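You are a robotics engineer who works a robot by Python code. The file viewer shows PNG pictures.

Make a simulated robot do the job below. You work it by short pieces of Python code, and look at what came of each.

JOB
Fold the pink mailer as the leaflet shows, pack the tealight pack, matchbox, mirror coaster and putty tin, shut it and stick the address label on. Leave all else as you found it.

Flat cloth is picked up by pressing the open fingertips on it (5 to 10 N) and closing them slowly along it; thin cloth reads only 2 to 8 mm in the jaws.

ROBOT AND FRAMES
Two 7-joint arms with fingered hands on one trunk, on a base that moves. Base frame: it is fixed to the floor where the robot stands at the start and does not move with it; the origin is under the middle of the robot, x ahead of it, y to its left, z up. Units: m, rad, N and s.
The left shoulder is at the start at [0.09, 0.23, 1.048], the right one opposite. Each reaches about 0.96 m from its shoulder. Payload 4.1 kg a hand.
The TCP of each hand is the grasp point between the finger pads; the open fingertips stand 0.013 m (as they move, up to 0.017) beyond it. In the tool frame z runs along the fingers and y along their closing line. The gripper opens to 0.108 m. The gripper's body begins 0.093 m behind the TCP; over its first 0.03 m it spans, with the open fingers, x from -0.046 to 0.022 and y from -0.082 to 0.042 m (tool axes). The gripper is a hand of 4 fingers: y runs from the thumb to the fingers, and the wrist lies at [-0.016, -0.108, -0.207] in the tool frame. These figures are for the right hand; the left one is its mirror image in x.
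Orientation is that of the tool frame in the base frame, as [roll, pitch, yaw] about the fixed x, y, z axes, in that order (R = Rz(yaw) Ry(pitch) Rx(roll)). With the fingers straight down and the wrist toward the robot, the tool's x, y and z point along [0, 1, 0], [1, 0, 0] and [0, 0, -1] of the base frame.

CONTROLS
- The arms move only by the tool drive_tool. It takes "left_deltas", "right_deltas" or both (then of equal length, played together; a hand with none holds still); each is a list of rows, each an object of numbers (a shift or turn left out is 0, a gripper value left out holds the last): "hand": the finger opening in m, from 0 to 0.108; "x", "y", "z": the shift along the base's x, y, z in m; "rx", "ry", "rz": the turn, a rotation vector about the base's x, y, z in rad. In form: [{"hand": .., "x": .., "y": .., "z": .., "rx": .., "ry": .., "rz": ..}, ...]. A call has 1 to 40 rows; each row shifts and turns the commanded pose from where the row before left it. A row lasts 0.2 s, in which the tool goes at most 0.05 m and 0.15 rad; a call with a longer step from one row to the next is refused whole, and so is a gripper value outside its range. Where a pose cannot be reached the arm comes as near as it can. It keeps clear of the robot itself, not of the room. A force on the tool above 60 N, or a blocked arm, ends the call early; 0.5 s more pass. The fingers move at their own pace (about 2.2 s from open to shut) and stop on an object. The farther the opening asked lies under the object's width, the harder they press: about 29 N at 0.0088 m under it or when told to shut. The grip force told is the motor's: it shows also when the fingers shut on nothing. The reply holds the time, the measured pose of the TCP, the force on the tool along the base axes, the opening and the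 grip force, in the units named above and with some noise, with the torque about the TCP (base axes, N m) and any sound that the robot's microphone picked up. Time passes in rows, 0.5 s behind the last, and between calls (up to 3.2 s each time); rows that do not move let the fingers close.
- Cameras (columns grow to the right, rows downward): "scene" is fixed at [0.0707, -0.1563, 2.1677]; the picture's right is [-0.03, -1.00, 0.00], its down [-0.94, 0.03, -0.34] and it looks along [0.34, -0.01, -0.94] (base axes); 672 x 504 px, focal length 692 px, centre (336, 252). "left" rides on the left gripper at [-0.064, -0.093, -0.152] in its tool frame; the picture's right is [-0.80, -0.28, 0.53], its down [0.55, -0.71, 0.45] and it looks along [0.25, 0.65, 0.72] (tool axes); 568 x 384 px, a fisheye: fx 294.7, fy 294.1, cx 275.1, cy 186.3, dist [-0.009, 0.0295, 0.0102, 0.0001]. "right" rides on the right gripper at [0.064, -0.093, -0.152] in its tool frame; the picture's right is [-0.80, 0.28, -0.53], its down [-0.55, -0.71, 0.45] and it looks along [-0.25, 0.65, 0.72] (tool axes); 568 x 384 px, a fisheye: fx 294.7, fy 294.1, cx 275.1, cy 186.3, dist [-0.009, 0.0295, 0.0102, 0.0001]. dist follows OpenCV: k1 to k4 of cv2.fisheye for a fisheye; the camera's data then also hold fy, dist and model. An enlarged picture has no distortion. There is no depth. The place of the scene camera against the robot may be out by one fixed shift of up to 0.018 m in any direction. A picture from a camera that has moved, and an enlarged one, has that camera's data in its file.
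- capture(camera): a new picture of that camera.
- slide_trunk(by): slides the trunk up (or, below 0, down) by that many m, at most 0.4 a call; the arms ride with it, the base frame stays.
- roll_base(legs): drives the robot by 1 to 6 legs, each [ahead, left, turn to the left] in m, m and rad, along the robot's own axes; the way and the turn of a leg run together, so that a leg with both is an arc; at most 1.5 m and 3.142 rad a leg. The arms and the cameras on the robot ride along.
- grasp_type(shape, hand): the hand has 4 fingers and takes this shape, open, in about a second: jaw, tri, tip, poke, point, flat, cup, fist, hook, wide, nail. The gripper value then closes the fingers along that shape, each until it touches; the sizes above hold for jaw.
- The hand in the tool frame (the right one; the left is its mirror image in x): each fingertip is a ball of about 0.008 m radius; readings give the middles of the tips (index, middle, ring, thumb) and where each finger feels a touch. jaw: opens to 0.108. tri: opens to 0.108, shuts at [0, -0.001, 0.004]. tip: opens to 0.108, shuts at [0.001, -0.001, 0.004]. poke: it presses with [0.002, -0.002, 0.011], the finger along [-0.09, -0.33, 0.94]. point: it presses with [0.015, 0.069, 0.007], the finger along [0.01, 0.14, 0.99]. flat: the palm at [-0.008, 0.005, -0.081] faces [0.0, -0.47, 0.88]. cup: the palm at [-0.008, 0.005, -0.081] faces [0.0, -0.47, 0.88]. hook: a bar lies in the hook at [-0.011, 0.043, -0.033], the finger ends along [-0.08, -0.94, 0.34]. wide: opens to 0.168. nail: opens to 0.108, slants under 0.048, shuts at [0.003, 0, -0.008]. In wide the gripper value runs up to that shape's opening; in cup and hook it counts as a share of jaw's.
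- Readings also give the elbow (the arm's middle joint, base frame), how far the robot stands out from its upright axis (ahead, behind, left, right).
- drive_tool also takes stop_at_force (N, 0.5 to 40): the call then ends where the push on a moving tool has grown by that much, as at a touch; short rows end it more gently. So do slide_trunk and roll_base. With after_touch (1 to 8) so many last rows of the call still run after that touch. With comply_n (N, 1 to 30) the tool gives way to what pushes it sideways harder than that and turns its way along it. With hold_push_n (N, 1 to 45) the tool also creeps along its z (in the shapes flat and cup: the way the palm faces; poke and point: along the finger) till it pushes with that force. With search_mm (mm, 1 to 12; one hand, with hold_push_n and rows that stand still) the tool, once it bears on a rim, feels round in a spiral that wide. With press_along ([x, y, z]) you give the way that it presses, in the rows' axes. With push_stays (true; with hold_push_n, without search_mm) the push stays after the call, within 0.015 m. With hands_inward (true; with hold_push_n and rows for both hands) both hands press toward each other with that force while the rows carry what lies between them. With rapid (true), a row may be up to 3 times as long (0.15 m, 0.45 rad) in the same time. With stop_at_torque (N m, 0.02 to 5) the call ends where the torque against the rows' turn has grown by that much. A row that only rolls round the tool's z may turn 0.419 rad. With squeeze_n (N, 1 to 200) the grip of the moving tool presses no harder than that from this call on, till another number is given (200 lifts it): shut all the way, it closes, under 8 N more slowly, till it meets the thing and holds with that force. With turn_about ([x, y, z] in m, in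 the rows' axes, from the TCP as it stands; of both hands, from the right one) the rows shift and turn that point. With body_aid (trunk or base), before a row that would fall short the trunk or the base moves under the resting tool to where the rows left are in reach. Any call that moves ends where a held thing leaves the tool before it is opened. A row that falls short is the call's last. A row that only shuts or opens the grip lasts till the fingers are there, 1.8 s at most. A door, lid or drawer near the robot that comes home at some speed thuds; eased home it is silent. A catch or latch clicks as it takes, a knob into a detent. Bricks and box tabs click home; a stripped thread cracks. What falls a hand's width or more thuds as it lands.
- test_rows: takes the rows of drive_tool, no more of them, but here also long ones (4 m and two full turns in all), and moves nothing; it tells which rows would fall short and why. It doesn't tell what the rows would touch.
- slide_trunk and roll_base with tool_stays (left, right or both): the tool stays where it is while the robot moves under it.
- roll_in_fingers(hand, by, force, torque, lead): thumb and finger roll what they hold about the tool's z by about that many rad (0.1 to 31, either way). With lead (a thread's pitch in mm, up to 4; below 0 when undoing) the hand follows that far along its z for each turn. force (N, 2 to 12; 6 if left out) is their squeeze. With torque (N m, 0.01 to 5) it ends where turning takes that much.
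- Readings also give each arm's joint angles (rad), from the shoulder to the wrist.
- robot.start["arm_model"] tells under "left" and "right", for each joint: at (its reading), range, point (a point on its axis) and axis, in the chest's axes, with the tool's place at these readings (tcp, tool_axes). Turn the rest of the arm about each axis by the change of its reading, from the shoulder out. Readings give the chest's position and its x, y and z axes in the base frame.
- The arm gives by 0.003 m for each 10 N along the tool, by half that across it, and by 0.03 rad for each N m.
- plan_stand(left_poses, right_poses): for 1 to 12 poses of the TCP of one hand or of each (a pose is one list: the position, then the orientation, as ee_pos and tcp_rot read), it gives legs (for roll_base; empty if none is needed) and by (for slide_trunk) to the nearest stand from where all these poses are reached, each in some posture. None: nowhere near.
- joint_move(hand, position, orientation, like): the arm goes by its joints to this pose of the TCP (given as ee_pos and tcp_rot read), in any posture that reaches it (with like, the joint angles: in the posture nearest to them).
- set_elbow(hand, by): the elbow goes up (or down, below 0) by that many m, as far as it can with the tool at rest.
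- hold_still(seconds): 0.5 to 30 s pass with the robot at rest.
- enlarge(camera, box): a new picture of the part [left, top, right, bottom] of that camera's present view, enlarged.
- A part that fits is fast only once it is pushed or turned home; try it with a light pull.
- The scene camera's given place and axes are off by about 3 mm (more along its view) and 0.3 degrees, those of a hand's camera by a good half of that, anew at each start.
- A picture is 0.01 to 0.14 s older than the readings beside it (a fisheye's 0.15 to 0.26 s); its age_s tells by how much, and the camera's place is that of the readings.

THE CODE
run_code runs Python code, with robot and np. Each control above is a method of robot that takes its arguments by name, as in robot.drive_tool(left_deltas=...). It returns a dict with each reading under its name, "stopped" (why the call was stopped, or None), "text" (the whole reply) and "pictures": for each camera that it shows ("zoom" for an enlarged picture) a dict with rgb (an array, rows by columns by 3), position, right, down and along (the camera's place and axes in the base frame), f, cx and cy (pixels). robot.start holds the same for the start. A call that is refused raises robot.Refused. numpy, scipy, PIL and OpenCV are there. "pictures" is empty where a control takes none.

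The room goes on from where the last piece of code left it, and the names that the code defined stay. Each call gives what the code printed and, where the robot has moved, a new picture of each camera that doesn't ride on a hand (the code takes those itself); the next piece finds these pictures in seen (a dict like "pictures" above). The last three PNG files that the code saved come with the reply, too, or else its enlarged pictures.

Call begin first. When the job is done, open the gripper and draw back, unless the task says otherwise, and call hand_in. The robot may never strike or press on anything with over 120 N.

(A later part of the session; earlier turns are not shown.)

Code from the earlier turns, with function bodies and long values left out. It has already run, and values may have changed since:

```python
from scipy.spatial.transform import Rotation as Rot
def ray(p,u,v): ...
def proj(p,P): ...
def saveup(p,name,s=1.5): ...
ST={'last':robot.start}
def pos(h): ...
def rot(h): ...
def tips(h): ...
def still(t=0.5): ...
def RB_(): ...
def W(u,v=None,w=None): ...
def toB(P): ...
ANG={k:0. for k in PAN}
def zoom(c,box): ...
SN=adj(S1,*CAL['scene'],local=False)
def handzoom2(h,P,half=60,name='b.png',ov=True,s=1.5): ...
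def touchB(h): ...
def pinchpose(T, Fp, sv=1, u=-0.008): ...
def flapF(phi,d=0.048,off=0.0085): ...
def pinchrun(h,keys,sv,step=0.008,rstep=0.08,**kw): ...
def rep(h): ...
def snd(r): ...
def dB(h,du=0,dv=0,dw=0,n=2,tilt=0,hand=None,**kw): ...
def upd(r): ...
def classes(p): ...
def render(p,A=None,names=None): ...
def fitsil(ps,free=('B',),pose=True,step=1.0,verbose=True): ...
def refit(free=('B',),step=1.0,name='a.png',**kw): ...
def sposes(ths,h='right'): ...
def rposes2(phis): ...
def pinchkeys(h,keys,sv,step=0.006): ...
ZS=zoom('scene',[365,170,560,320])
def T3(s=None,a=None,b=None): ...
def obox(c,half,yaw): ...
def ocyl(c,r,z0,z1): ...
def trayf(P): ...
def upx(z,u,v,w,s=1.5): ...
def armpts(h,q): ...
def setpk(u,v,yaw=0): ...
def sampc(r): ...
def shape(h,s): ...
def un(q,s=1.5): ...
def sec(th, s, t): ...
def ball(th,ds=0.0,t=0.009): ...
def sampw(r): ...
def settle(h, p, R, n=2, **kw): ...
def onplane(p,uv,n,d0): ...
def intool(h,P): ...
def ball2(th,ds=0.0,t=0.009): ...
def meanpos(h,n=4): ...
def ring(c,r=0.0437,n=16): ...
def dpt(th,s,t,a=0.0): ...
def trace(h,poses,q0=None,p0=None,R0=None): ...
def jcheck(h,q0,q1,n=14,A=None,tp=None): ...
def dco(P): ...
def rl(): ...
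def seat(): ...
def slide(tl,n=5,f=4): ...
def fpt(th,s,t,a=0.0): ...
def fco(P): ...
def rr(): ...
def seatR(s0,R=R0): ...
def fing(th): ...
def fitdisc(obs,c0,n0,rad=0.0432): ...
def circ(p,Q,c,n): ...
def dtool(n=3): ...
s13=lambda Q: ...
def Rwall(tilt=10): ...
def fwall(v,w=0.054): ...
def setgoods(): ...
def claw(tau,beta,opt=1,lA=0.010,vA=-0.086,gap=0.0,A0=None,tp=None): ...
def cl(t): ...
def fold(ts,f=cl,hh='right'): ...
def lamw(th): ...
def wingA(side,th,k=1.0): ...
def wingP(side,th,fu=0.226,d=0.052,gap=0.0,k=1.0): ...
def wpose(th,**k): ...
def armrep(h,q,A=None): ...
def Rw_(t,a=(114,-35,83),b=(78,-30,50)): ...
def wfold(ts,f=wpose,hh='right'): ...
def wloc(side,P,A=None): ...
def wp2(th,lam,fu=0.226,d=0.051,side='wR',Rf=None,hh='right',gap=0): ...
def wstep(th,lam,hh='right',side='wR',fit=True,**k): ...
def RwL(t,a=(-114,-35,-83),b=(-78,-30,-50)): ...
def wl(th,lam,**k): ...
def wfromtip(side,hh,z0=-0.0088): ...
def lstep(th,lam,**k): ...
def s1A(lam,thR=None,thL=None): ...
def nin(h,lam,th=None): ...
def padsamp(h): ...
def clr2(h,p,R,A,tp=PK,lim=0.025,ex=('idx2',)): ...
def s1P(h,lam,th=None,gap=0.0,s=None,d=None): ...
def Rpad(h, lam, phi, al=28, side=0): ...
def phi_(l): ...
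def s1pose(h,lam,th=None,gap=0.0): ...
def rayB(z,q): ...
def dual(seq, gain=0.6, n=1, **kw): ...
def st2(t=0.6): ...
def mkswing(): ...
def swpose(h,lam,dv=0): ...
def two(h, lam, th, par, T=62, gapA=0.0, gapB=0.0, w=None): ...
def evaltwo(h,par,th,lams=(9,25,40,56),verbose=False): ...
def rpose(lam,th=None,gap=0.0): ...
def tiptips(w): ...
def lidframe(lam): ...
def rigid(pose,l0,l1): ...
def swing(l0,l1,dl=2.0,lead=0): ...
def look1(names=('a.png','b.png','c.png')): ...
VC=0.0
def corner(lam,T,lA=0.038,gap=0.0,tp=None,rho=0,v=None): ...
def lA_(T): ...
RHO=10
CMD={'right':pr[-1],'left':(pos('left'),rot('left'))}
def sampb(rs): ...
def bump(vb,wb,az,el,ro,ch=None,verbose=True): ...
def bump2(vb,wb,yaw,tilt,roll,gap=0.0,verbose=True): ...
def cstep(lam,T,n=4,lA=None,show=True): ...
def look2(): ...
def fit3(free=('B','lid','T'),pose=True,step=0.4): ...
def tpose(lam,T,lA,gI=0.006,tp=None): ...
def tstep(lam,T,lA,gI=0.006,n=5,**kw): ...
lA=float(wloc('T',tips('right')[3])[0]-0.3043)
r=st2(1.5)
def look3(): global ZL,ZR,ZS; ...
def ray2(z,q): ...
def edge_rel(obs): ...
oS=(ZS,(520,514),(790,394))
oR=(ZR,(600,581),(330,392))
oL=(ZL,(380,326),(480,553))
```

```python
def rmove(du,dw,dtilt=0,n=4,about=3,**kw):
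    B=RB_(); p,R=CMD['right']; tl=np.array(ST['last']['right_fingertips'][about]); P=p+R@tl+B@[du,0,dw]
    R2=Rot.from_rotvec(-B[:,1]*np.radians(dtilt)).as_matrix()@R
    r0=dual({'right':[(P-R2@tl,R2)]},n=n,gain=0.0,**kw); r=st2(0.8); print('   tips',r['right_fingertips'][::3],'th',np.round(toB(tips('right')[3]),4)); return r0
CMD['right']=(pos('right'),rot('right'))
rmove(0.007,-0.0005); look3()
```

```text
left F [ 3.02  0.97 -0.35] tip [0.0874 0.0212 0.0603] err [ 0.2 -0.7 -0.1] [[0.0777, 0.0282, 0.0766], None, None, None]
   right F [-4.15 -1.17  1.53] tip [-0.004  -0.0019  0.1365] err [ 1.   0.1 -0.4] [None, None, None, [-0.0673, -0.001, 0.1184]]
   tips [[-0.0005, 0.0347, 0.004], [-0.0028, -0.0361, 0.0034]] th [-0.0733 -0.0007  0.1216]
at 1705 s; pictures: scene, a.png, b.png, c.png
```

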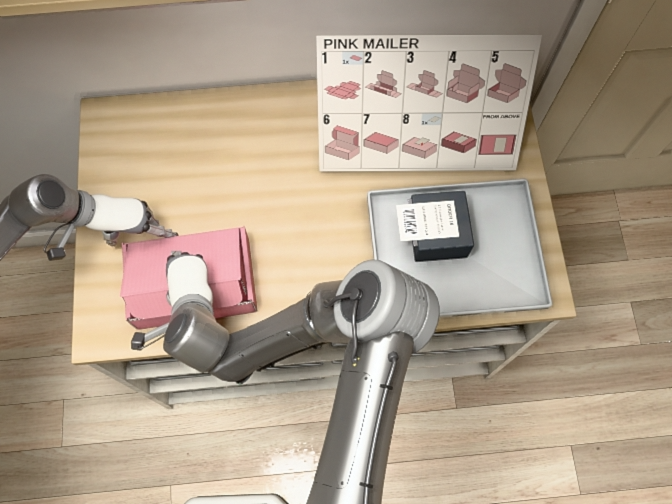

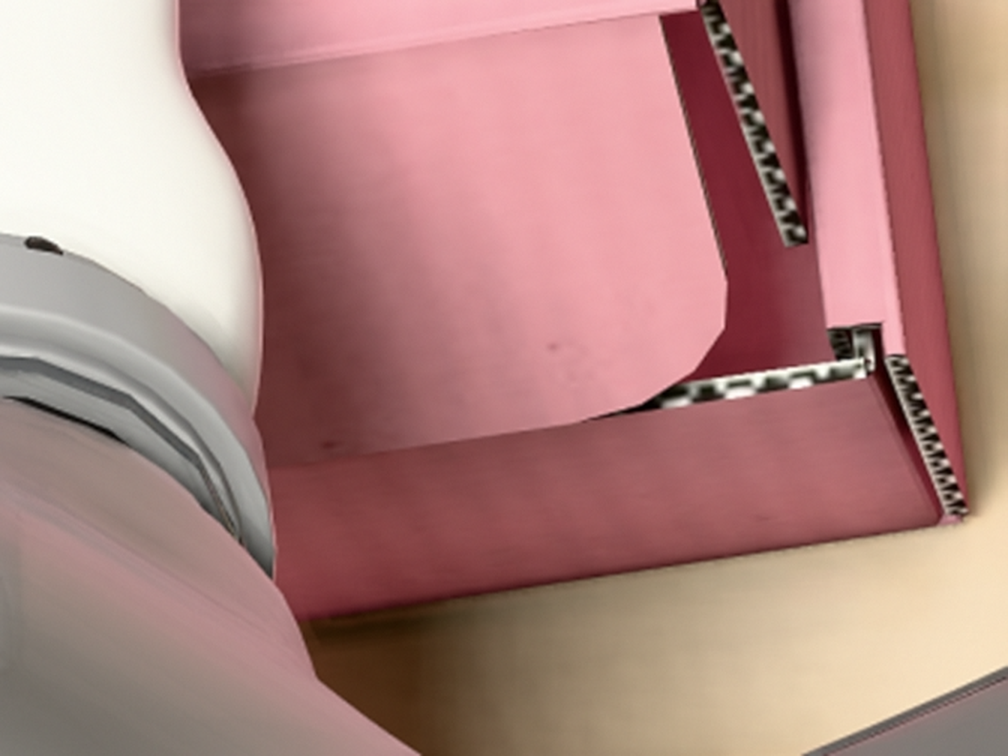

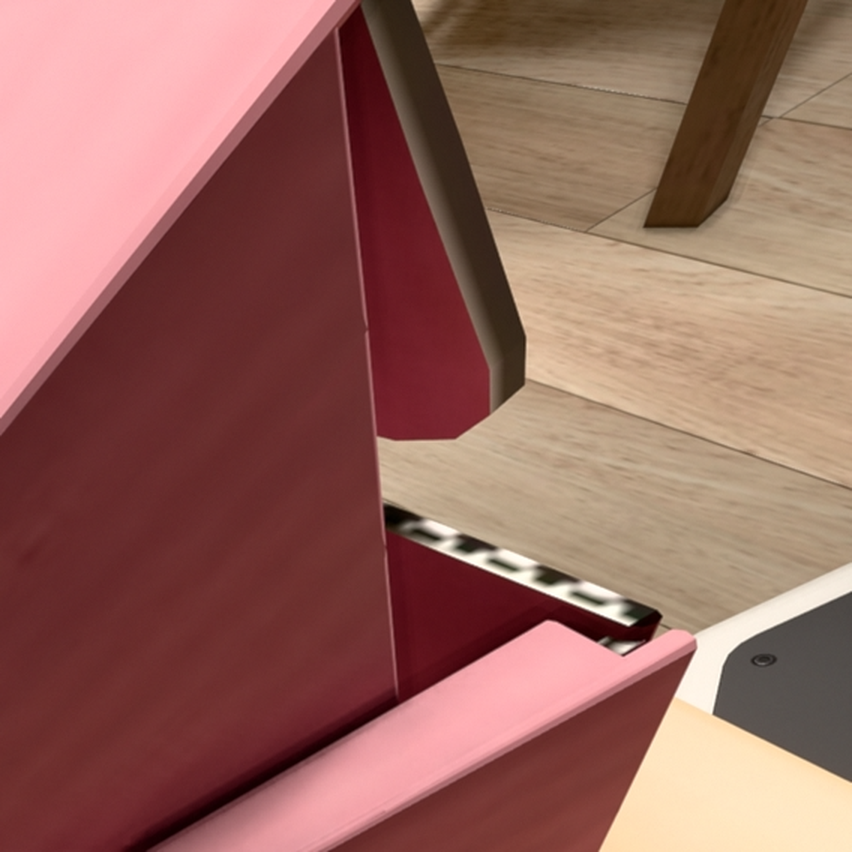

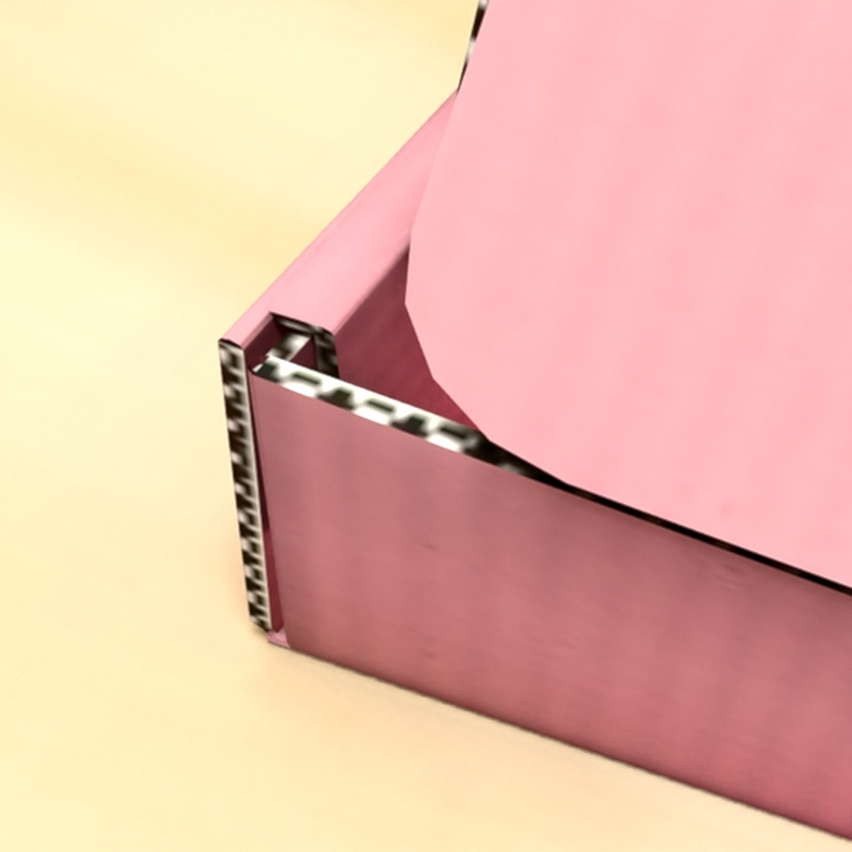

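```python
print(edge_rel([(ZS,(500,433),(790,388)),(ZR,(700,535),(400,431)),(ZL,(385,437),(480,540))]))
rmove(0.003,0.0); look3()
```

```text
(array([-1.9,  5.7]), array([ 0.3, -0.3, -0. ]))
   left F [ 3.32  1.22 -0.41] tip [0.0873 0.0213 0.0603] err [ 0.3 -0.6 -0.1] [[0.0778, 0.0288, 0.0763], None, None, None]
   right F [-3.94 -0.46  2.35] tip [-0.0024 -0.0007  0.1366] err [-0.4  1.4 -0.4] [None, None, None, [-0.0646, -0.0002, 0.1202]]
   tips [[-0.0005, 0.0347, 0.004], [-0.0027, -0.0352, 0.0035]] th [-0.0707  0.0007  0.1216]
at 1707 s; pictures: scene, a.png, b.png, c.png
```

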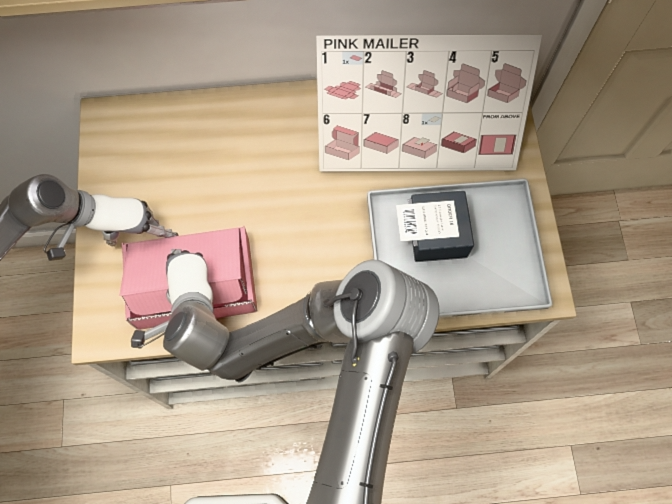

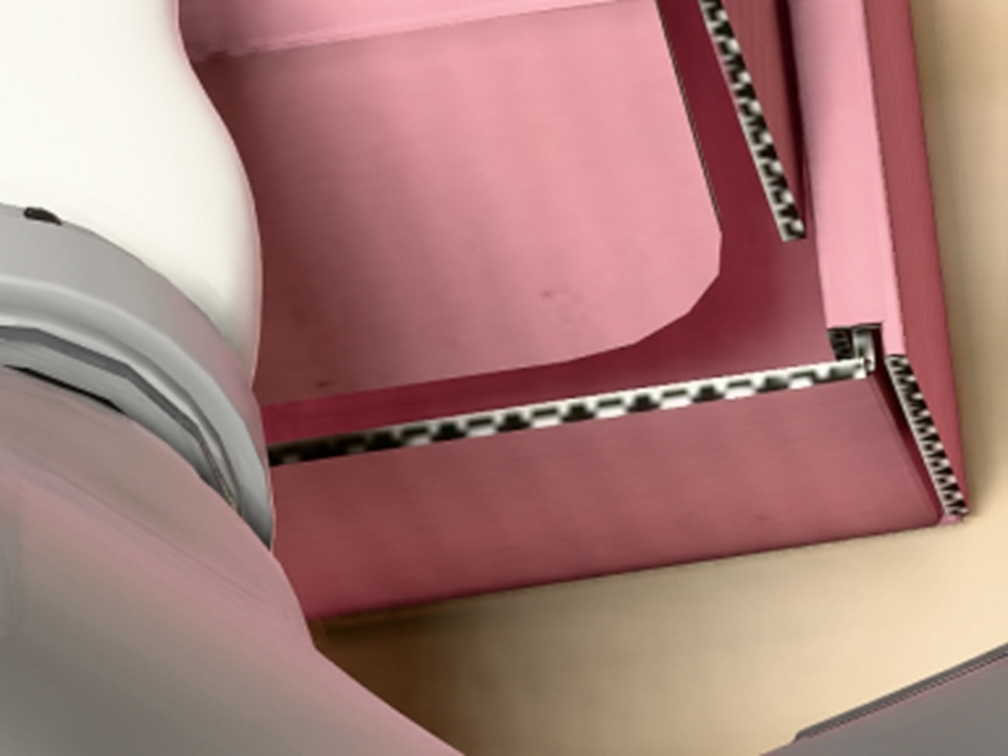

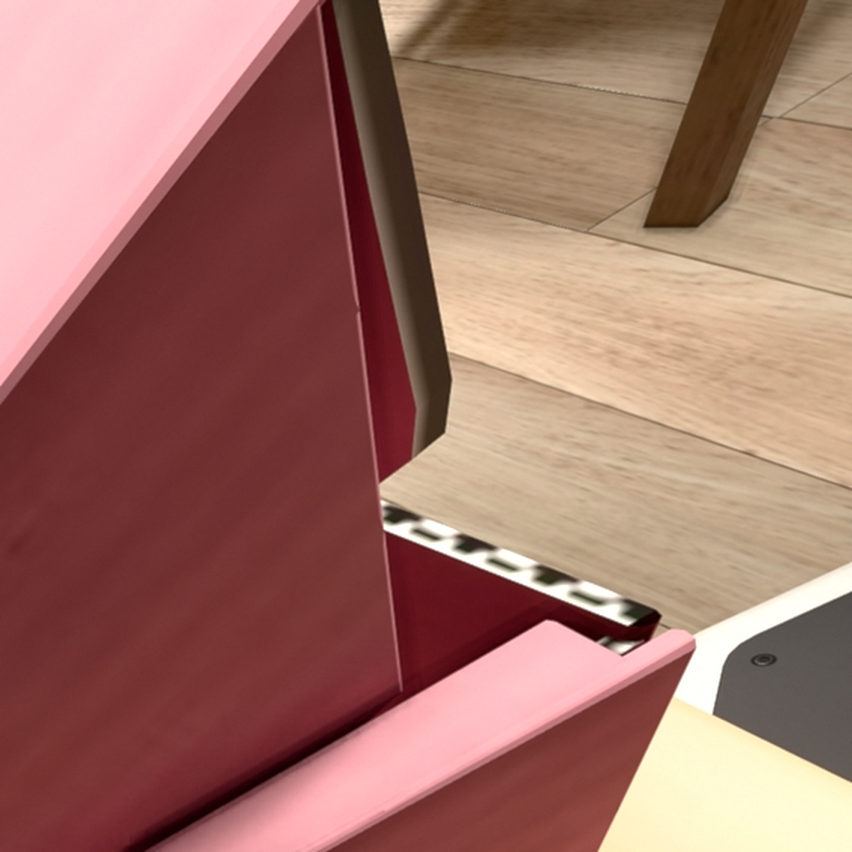

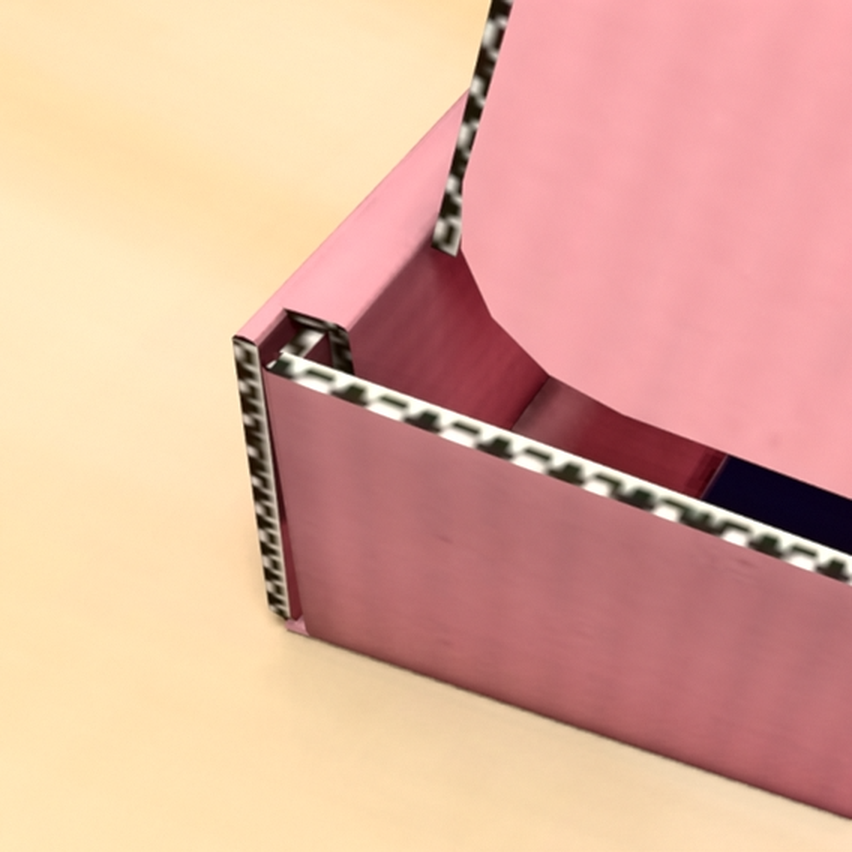

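```python
def rswing(dl,du=0.0,n=6,**kw):
    B=RB_(); H=W(0.073,0,0.0776); p,R=CMD['right']; ps=[]
    for t in np.arange(1,n+1)/n:
        D=Rot.from_rotvec(-B[:,1]*np.radians(dl*t)).as_matrix(); ps.append((D@(p-H)+H+B[:,0]*du*t,D@R))
    r0=dual({'right':ps},gain=0.0,**kw); r=st2(0.6); print('   tips',r['right_fingertips'][::3],'th',np.round(toB(tips('right')[3]),4)); return r
r=rswing(3.5,du=-0.0005,n=4)
if r['right_mean force'][2]<5: r=rswing(3.5,du=-0.0015,n=4)
look3()
```

```text
left F [ 3.2   0.9  -0.62] tip [0.0873 0.0213 0.0603] err [ 0.3 -0.6 -0.1] [[0.0769, 0.0282, 0.0768], None, None, None]
   right F [-3.27 -0.26  1.91] tip [-0.0051 -0.0006  0.1315] err [ 0.8  1.4 -0.6] [None, None, None, [-0.0658, -0.0, 0.1115]]
   tips [[-0.0005, 0.0347, 0.004], [-0.0027, -0.0352, 0.0035]] th [-0.0725  0.0006  0.1127]
   left F [2.57 0.95 0.44] tip [0.0859 0.0211 0.0605] err [ 0.3 -0.6 -0. ] [[0.0777, 0.0268, 0.0774], None, None, None]
   right F [-2.69 -0.14  0.9 ] tip [-0.0087  0.0004  0.127 ] err [ 2.   2.4 -0.4] [None, None, None, [-0.0688, 0.0008, 0.1024]]
   tips [[-0.0005, 0.0347, 0.004], [-0.0034, -0.0364, 0.0032]] th [-0.0759  0.001   0.1036]
at 1711 s; pictures: scene, a.png, b.png, c.png
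```

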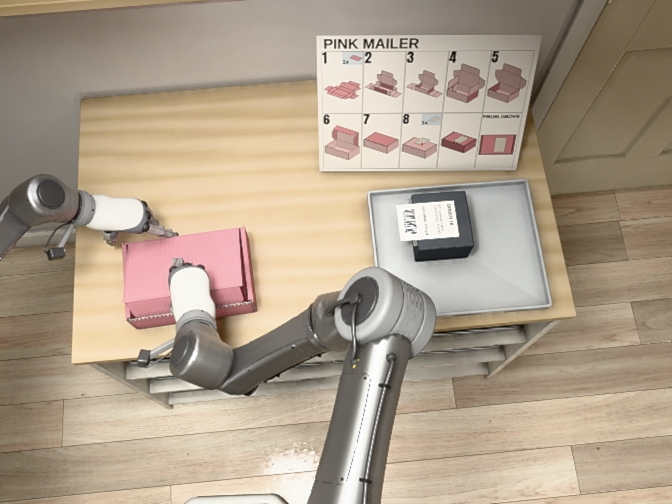

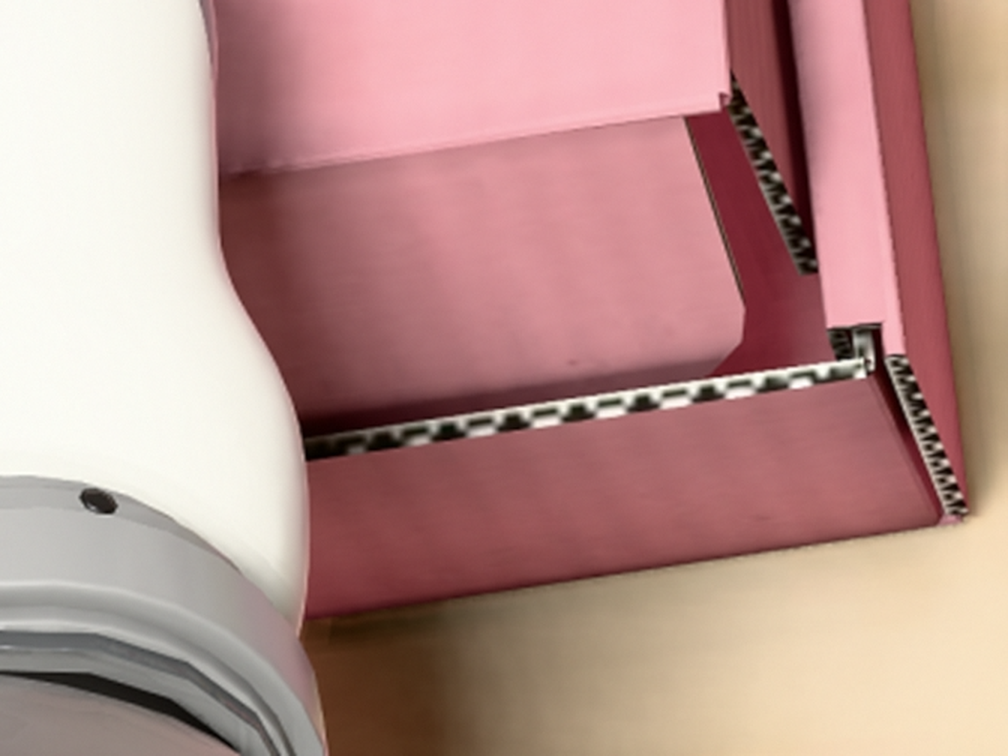

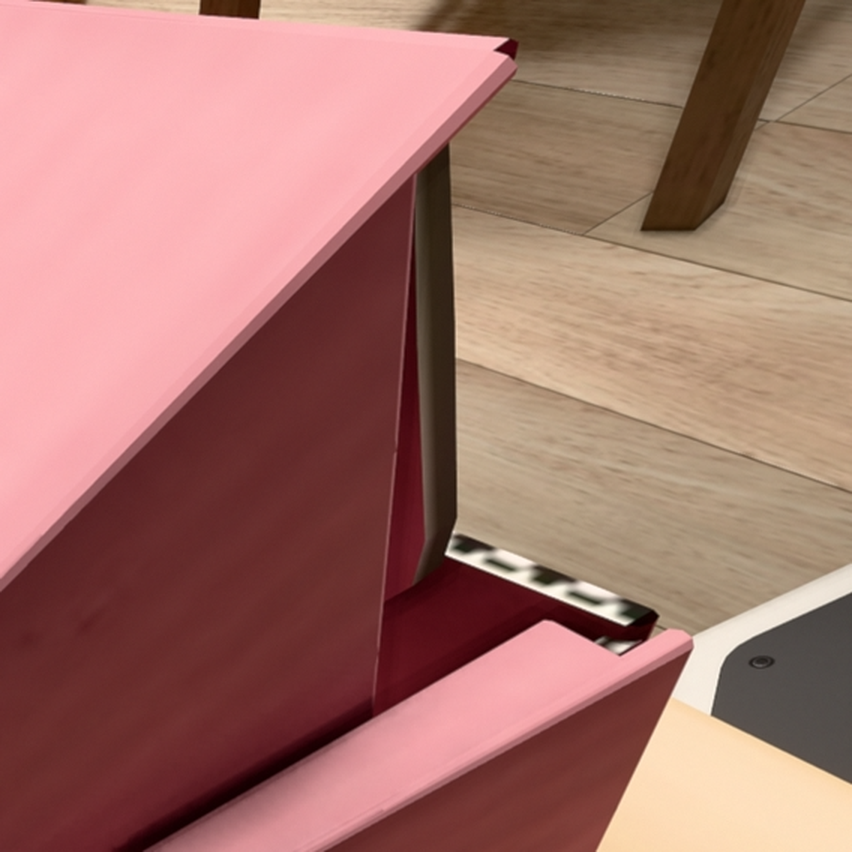

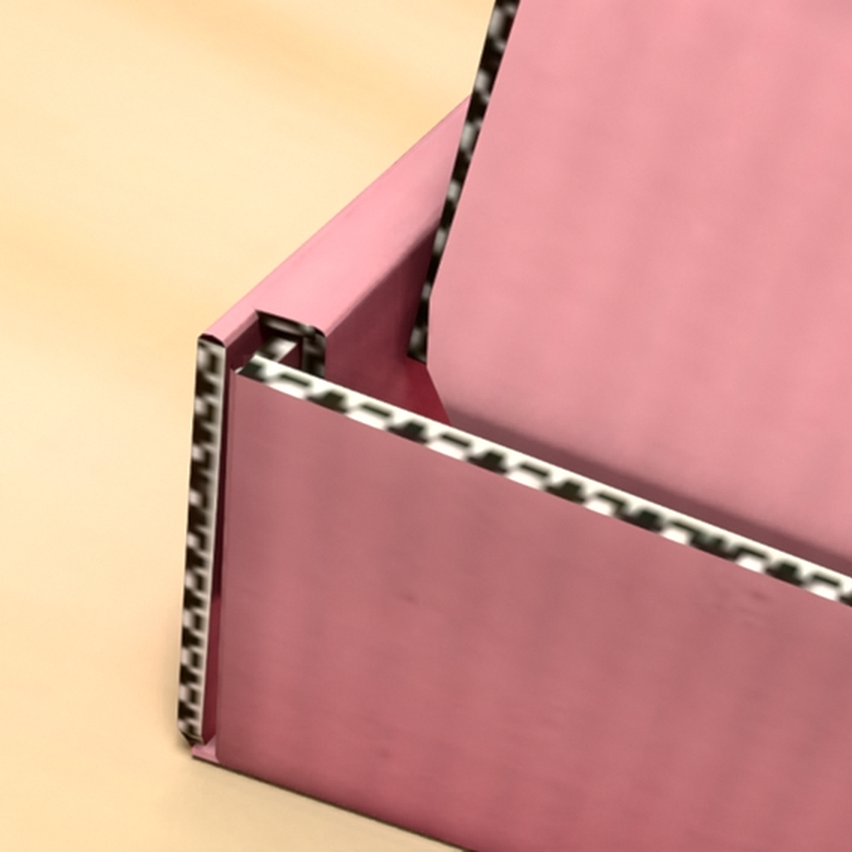

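```python
def ipose(lam,s,wth,tp=None):
    tp=np.array(ST['last']['right_fingertips']) if tp is None else tp; L=np.linalg.norm(tp[0]-tp[3]); a=np.radians(lam)
    I=np.array([0.073-s*np.sin(a)+0.009*np.cos(a),VC,0.0776+s*np.cos(a)+0.009*np.sin(a)]); dw=I[2]-wth; Tm=I-[np.sqrt(L*L-dw*dw),0,dw]
    PA,PB=W(Tm),W(I); y=(PB-PA)/L; x=RB_()[:,1]; z=np.cross(x,y); R=np.c_[x,y,z]; R=Rot.from_rotvec(y*np.radians(RHO)).as_matrix()@R
    R=R@Rot.align_vectors([[0,1,0]],[tp[0]-tp[3]])[0].as_matrix(); return (PA-R@tp[3],R)
pl=[ipose(71,0.099,0.0975),ipose(75,0.103,0.096),ipose(81,0.106,0.093),ipose(88,0.108,0.088)]
trace('right',pl)
r=rswing(2.5,du=-0.0005,n=3)
CMD['right']=(pos('right'),rot('right'))
for k,ps in enumerate(pl[:3]):
    dual({'right':[ps]},n=5,gain=0.4); r=st2(0.5); print('   tips',r['right_fingertips'][::3],'th',np.round(toB(tips('right')[3]),4))
    if np.linalg.norm(r['right_mean force'])>7: break
ANG.update(lid=78,T=96); look2()
```

```text
[0.441 0.119 0.934] [ 1.29  0.7  -1.85  2.02  0.05 -1.21  2.19] err 0.000 mg 0.49
[0.434 0.118 0.931] [ 1.17  0.71 -1.7   2.03  0.11 -1.23  2.03] err 0.000 mg 0.48
[0.428 0.118 0.925] [ 1.12  0.7  -1.59  2.04  0.23 -1.23  1.9 ] err 0.000 mg 0.48
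[0.423 0.117 0.916] [ 1.1   0.69 -1.52  2.02  0.38 -1.23  1.81] err 0.000 mg 0.49
   left F [3.52 0.76 0.71] tip [0.0866 0.0226 0.0597] err [ 0.2 -0.8 -0.3] [[0.0772, 0.0278, 0.0763], None, None, None]
   right F [-1.5  -0.48  1.65] tip [-0.0112 -0.0006  0.1226] err [ 0.6 -0.3 -0.1] [[-0.0134, -0.0017, 0.116], None, None, [-0.0693, -0.0007, 0.0984]]
   tips [[0.001, 0.0357, 0.0056], [-0.0026, -0.0343, 0.0034]] th [-0.0768 -0.0011  0.098 ]
   left F [0.32 0.01 0.1 ] tip [0.0845 0.0213 0.0593] err [-2.3 -0.5 -0.3] []
   right F [ 1.66 -0.64  2.29] tip [-0.0187  0.0023  0.119 ] err [-0.2  1.6 -0.2] [[-0.0214, 0.0026, 0.1136], None, None, None]
   tips [[0.0002, 0.0341, 0.0034], [-0.0034, -0.0362, 0.0032]] th [-0.0855  0.0016  0.097 ]
   left F [-0.14 -0.03  0.35] tip [0.0846 0.0215 0.0595] err [-2.2 -0.3 -0.3] []
   right F [1.82 0.79 2.15] tip [-0.0207  0.0013  0.1136] err [1.6 0.9 0.2] [[-0.0204, -0.0002, 0.1073], None, None, None]
   tips [[-0.0001, 0.0366, 0.0042], [-0.0034, -0.0362, 0.0032]] th [-0.0914  0.0009  0.096 ]
   left F [ 0.2  -0.18 -0.35] tip [0.0846 0.0213 0.0593] err [-2.2 -0.5 -0.4] []
   right F [ 1.02 -0.41  1.79] tip [-0.0291  0.0024  0.1041] err [1.  1.7 0.6] [[-0.0264, -0.0026, 0.0957], None, None, None]
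   tips [[0.0003, 0.0348, 0.004], [-0.0034, -0.0362, 0.0032]] th [-0.0994  0.0017  0.0934]
at 1722 s; pictures: scene, a.png, b.png, c.png
```

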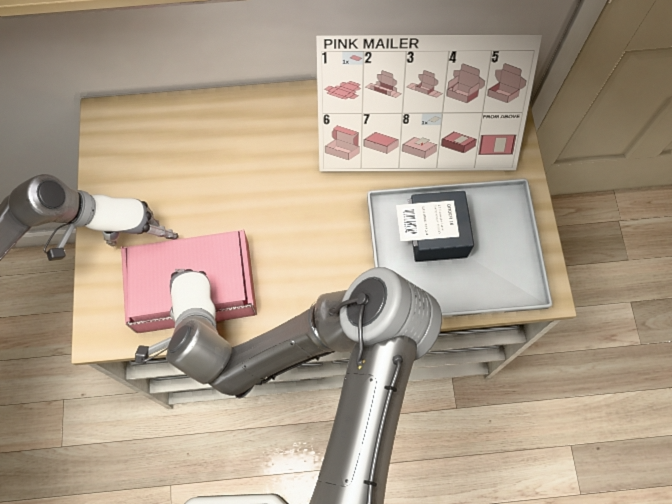

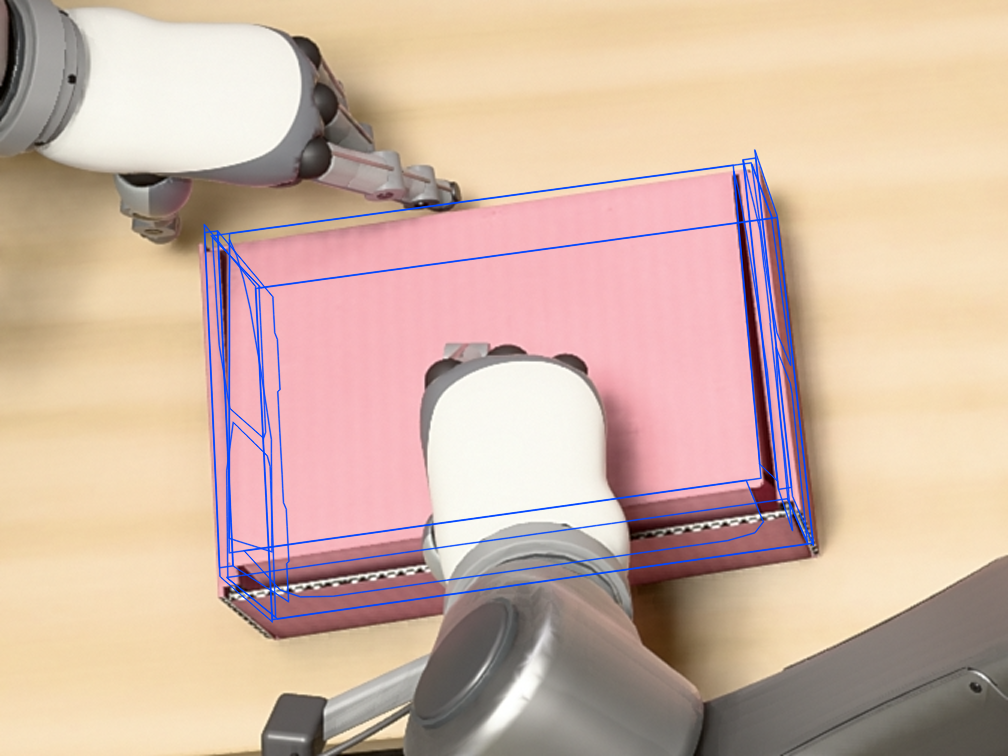

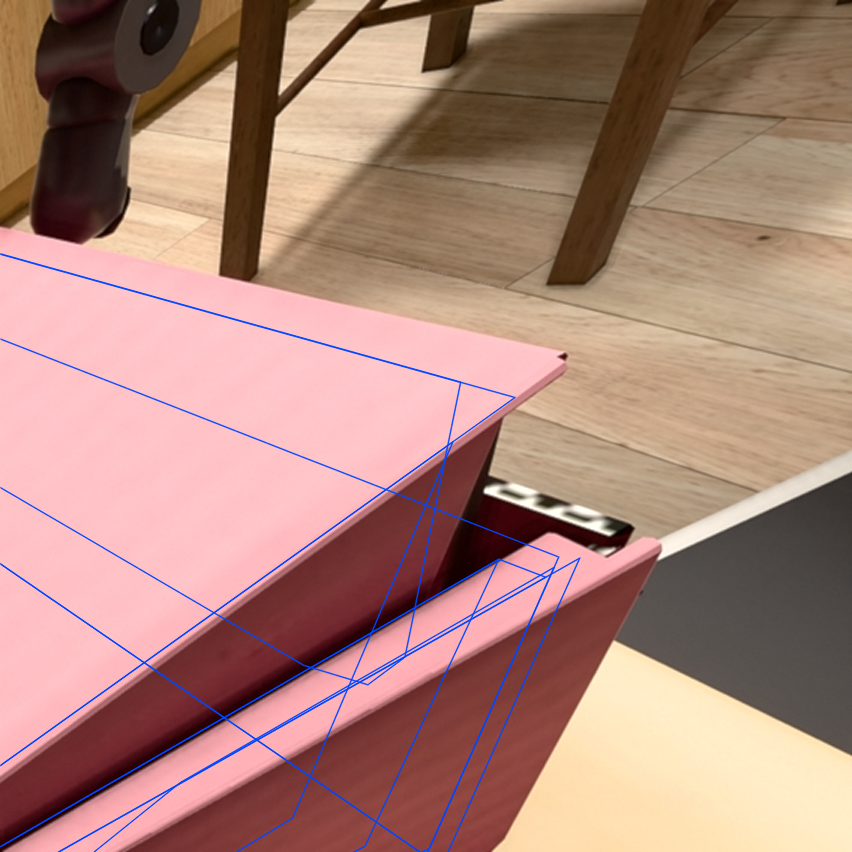

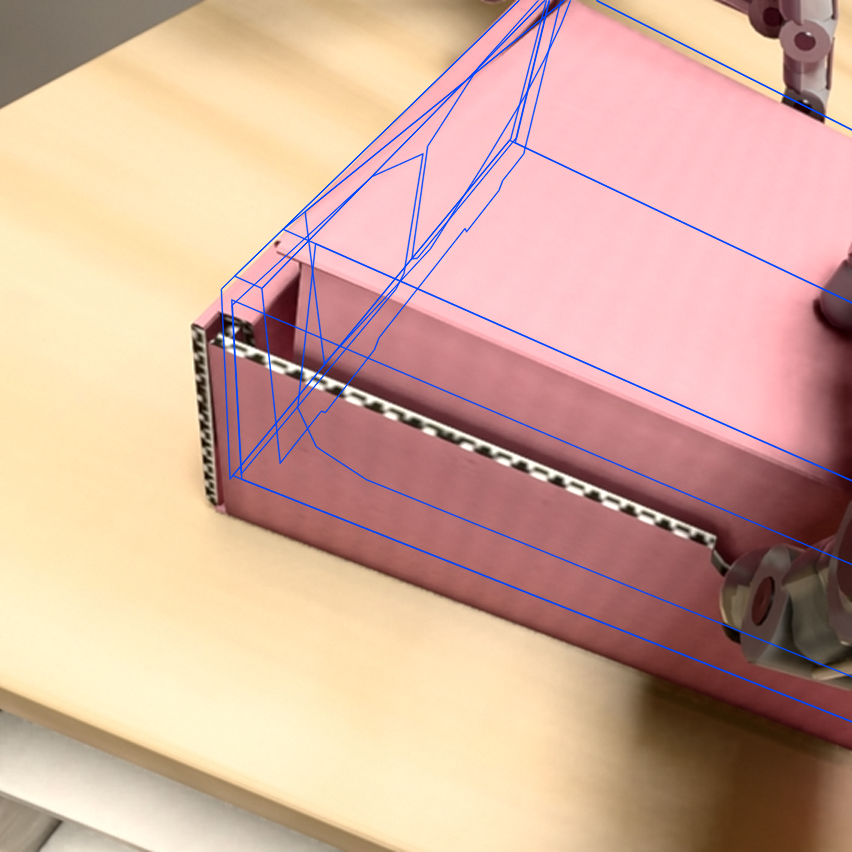

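```python
for lam,wt in [(86,0.093),(89,0.092)]:
    dual({'right':[ipose(lam,0.104,wt)]},n=4,gain=0.4); r=st2(0.6); print('   th',np.round(toB(tips('right')[3]),4))
    if np.linalg.norm(r['right_mean force'])>6: break
ANG.update(B=91,lid=88,T=90,wL=90,wR=90)
z=zoom('scene',list(np.r_[proj(SN,W(0,0,0.05))[0]-[110,83],proj(SN,W(0,0,0.05))[0]+[110,83]])); fitsil(z,('B',),pose=True,step=0.4); saveup(z,'a.png'); setgoods()
handzoom2('left',W(-0.02,0.10,0.08),half=130,name='b.png',ov=False); handzoom2('right',W(-0.06,0.07,0.08),half=90,name='c.png',ov=False)
```

```text
left F [ 0.02 -0.1   0.15] tip [0.0846 0.0214 0.0594] err [-2.2 -0.4 -0.3] []
   right F [ 0.81 -0.43  1.79] tip [-0.0309  0.001   0.0939] err [-0.6  1.1  0.9] [[-0.0286, -0.004, 0.0864], None, None, None]
   th [-0.1018  0.0011  0.0936]
   left F [-0.21 -0.04  0.11] tip [0.0847 0.0214 0.0595] err [-2.3 -0.4 -0.3] []
   right F [0.56 0.81 2.15] tip [-0.0309 -0.0007  0.0897] err [-0.9 -1.   0.3] [[-0.029, -0.0053, 0.0808], None, None, None]
   th [-0.1025 -0.001   0.092 ]
sil [0.4869 0.1236] 0.1299 {'B': np.float64(93.2)}
at 1730 s; pictures: scene, a.png, b.png, c.png
```

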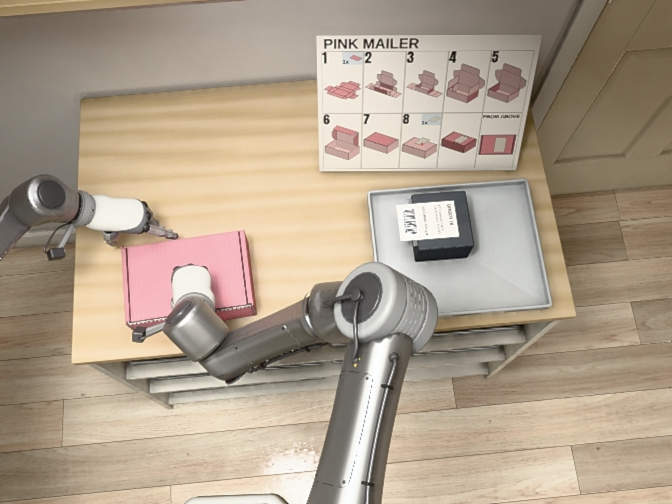

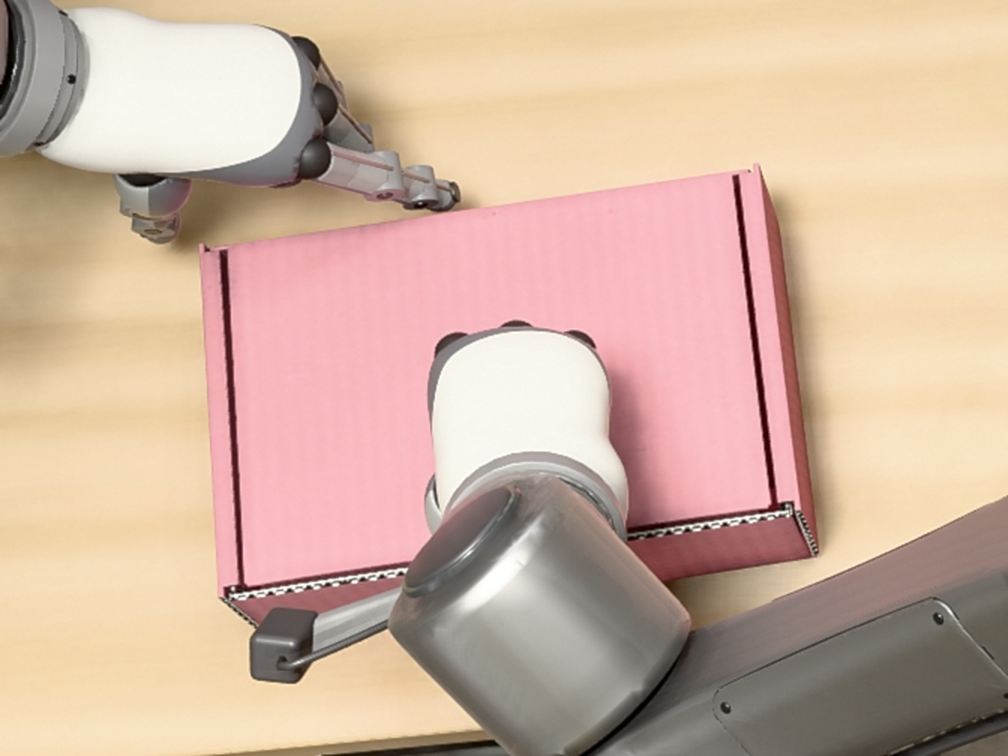

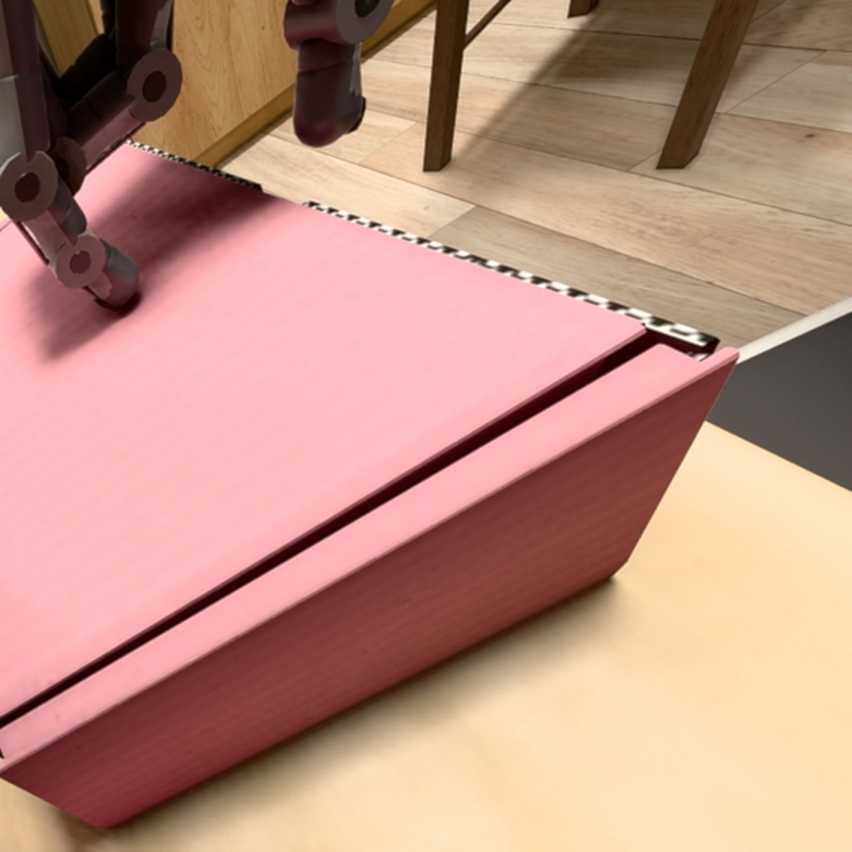

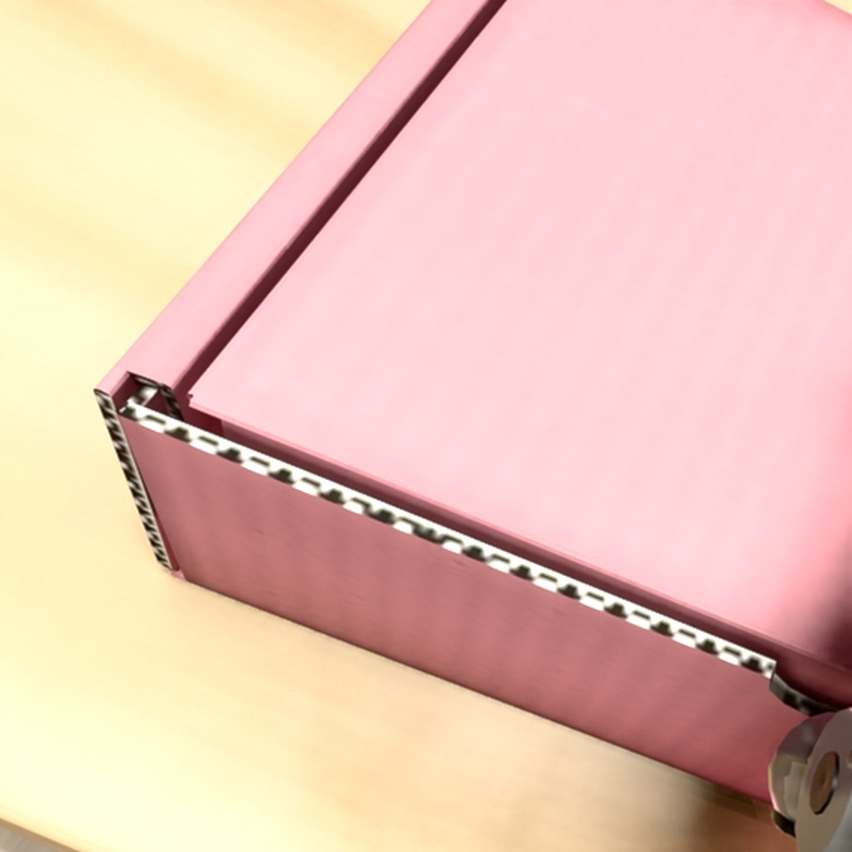

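```python
for k in range(6):
    p,R=CMD['right']; dual({'right':[(p+[0,0,-0.0015],R)]},n=2,gain=0.0); r=still(0.6); snd(r)
    print(k,r['right_mean force'],np.round(toB(tips('right')[0]),4),np.round(toB(tips('right')[3]),4),touchB('right')[:1])
    if r['right_mean force'][2]>5: break
handzoom2('left',W(-0.02,0.10,0.08),half=130,name='b.png',ov=False); handzoom2('right',W(-0.06,0.07,0.08),half=90,name='c.png',ov=False)
```

```text
0 [-0.8, 0.5, 1.99] [-0.0244  0.0013  0.0874] [-0.0959  0.0017  0.0897] [array([-0.0232, -0.0039,  0.0784])]
1 [0.11, 0.27, -0.05] [-0.0245  0.0006  0.0852] [-0.0973  0.0011  0.088 ] []
2 [0.02, -0.26, 2.04] [-0.0248  0.0006  0.0856] [-0.0971  0.0013  0.0877] [array([-0.0238, -0.004 ,  0.077 ])]
3 [-0.16, 0.17, 1.4] [-0.026  -0.001   0.0858] [-0.0971 -0.0001  0.0874] [array([-0.0244, -0.006 ,  0.077 ])]
4 [-0.57, -0.68, 4.44] [-0.0258 -0.0009  0.0856] [-0.0973  0.0003  0.0869] [array([-0.0239, -0.0052,  0.0764])]
5 [-1.43, -1.97, 9.59] [-0.0251 -0.0008  0.0837] [-0.0967  0.0006  0.0844] [array([-0.0236, -0.0055,  0.0736])]
at 1742 s; pictures: scene, b.png, c.png
```

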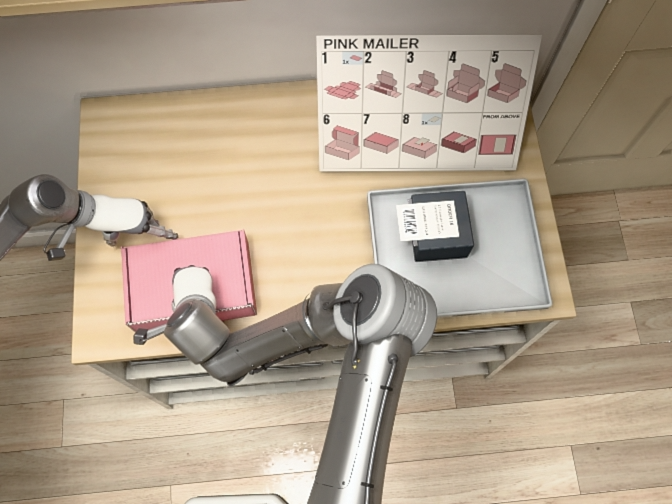

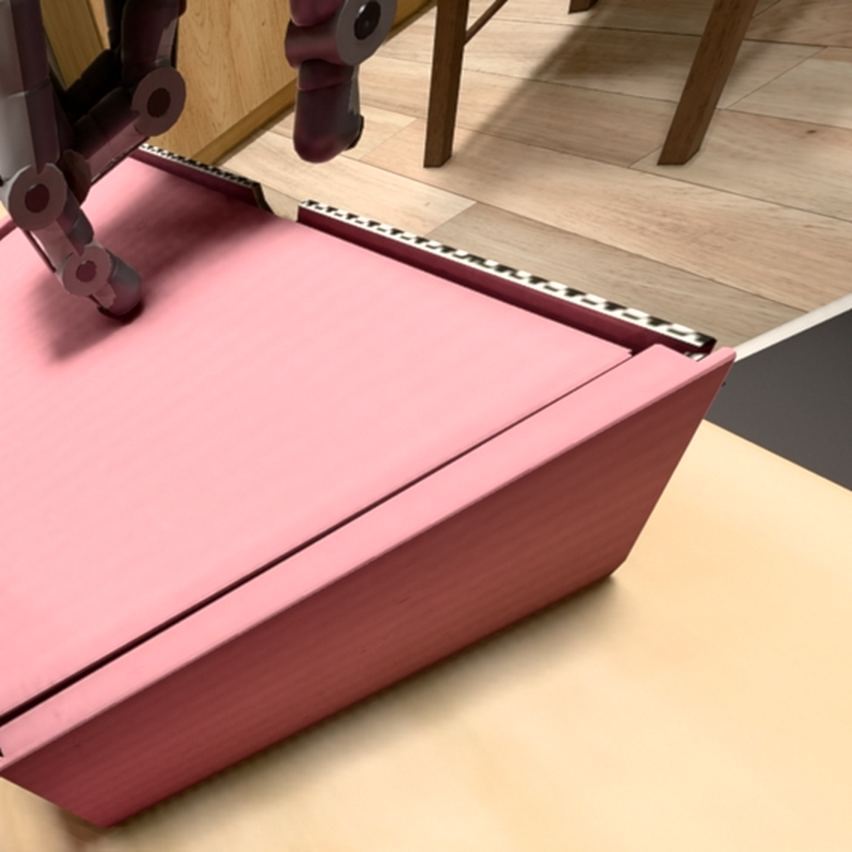

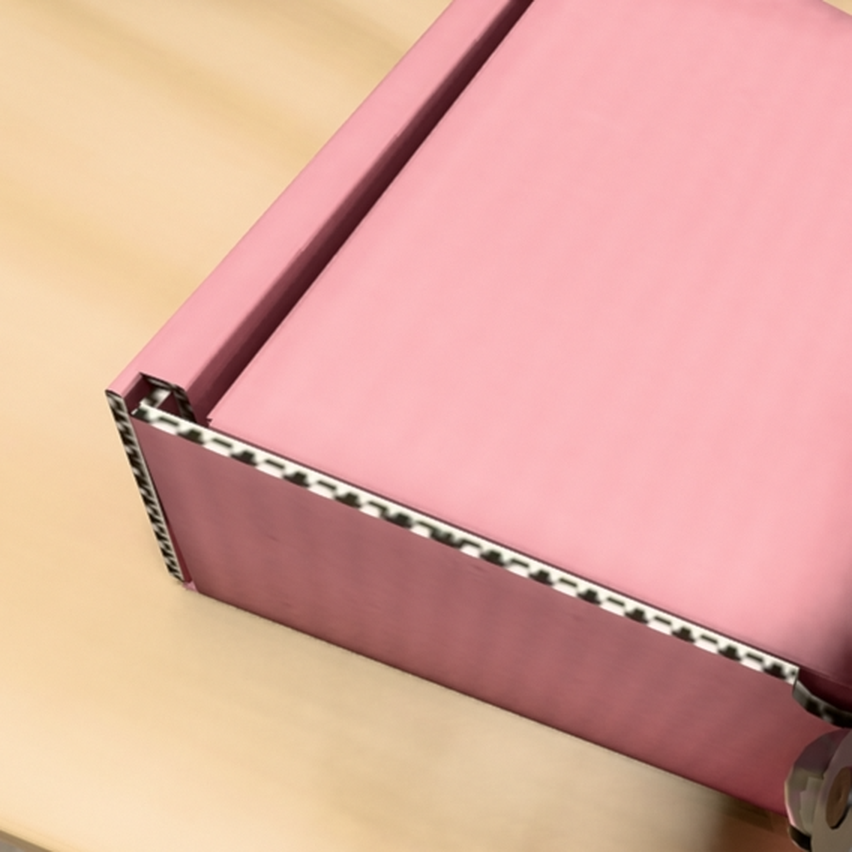

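```python
p,R=CMD['right']
dual({'right':[(p+[0,0,0.005],R)]},n=3,gain=0); r=still(0.6); print(r['right_mean force'],touchB('right'))
dual({'right':[(p+[0,0,0.03],R)]},n=3,gain=0); r=still(0.6); print(r['right_mean force'],touchB('right'))
handzoom2('left',W(-0.04,0.10,0.08),half=80,name='a.png',ov=False)
r=still(30); snd(r)
handzoom2('left',W(-0.04,0.10,0.08),half=80,name='b.png',ov=False); handzoom2('right',W(-0.06,0.05,0.08),half=120,name='c.png',ov=False)
```

```text
[-0.07, -0.41, -0.19] []
[0.14, -0.1, 0.26] []
at 1780 s; pictures: scene, a.png, b.png, c.png
```

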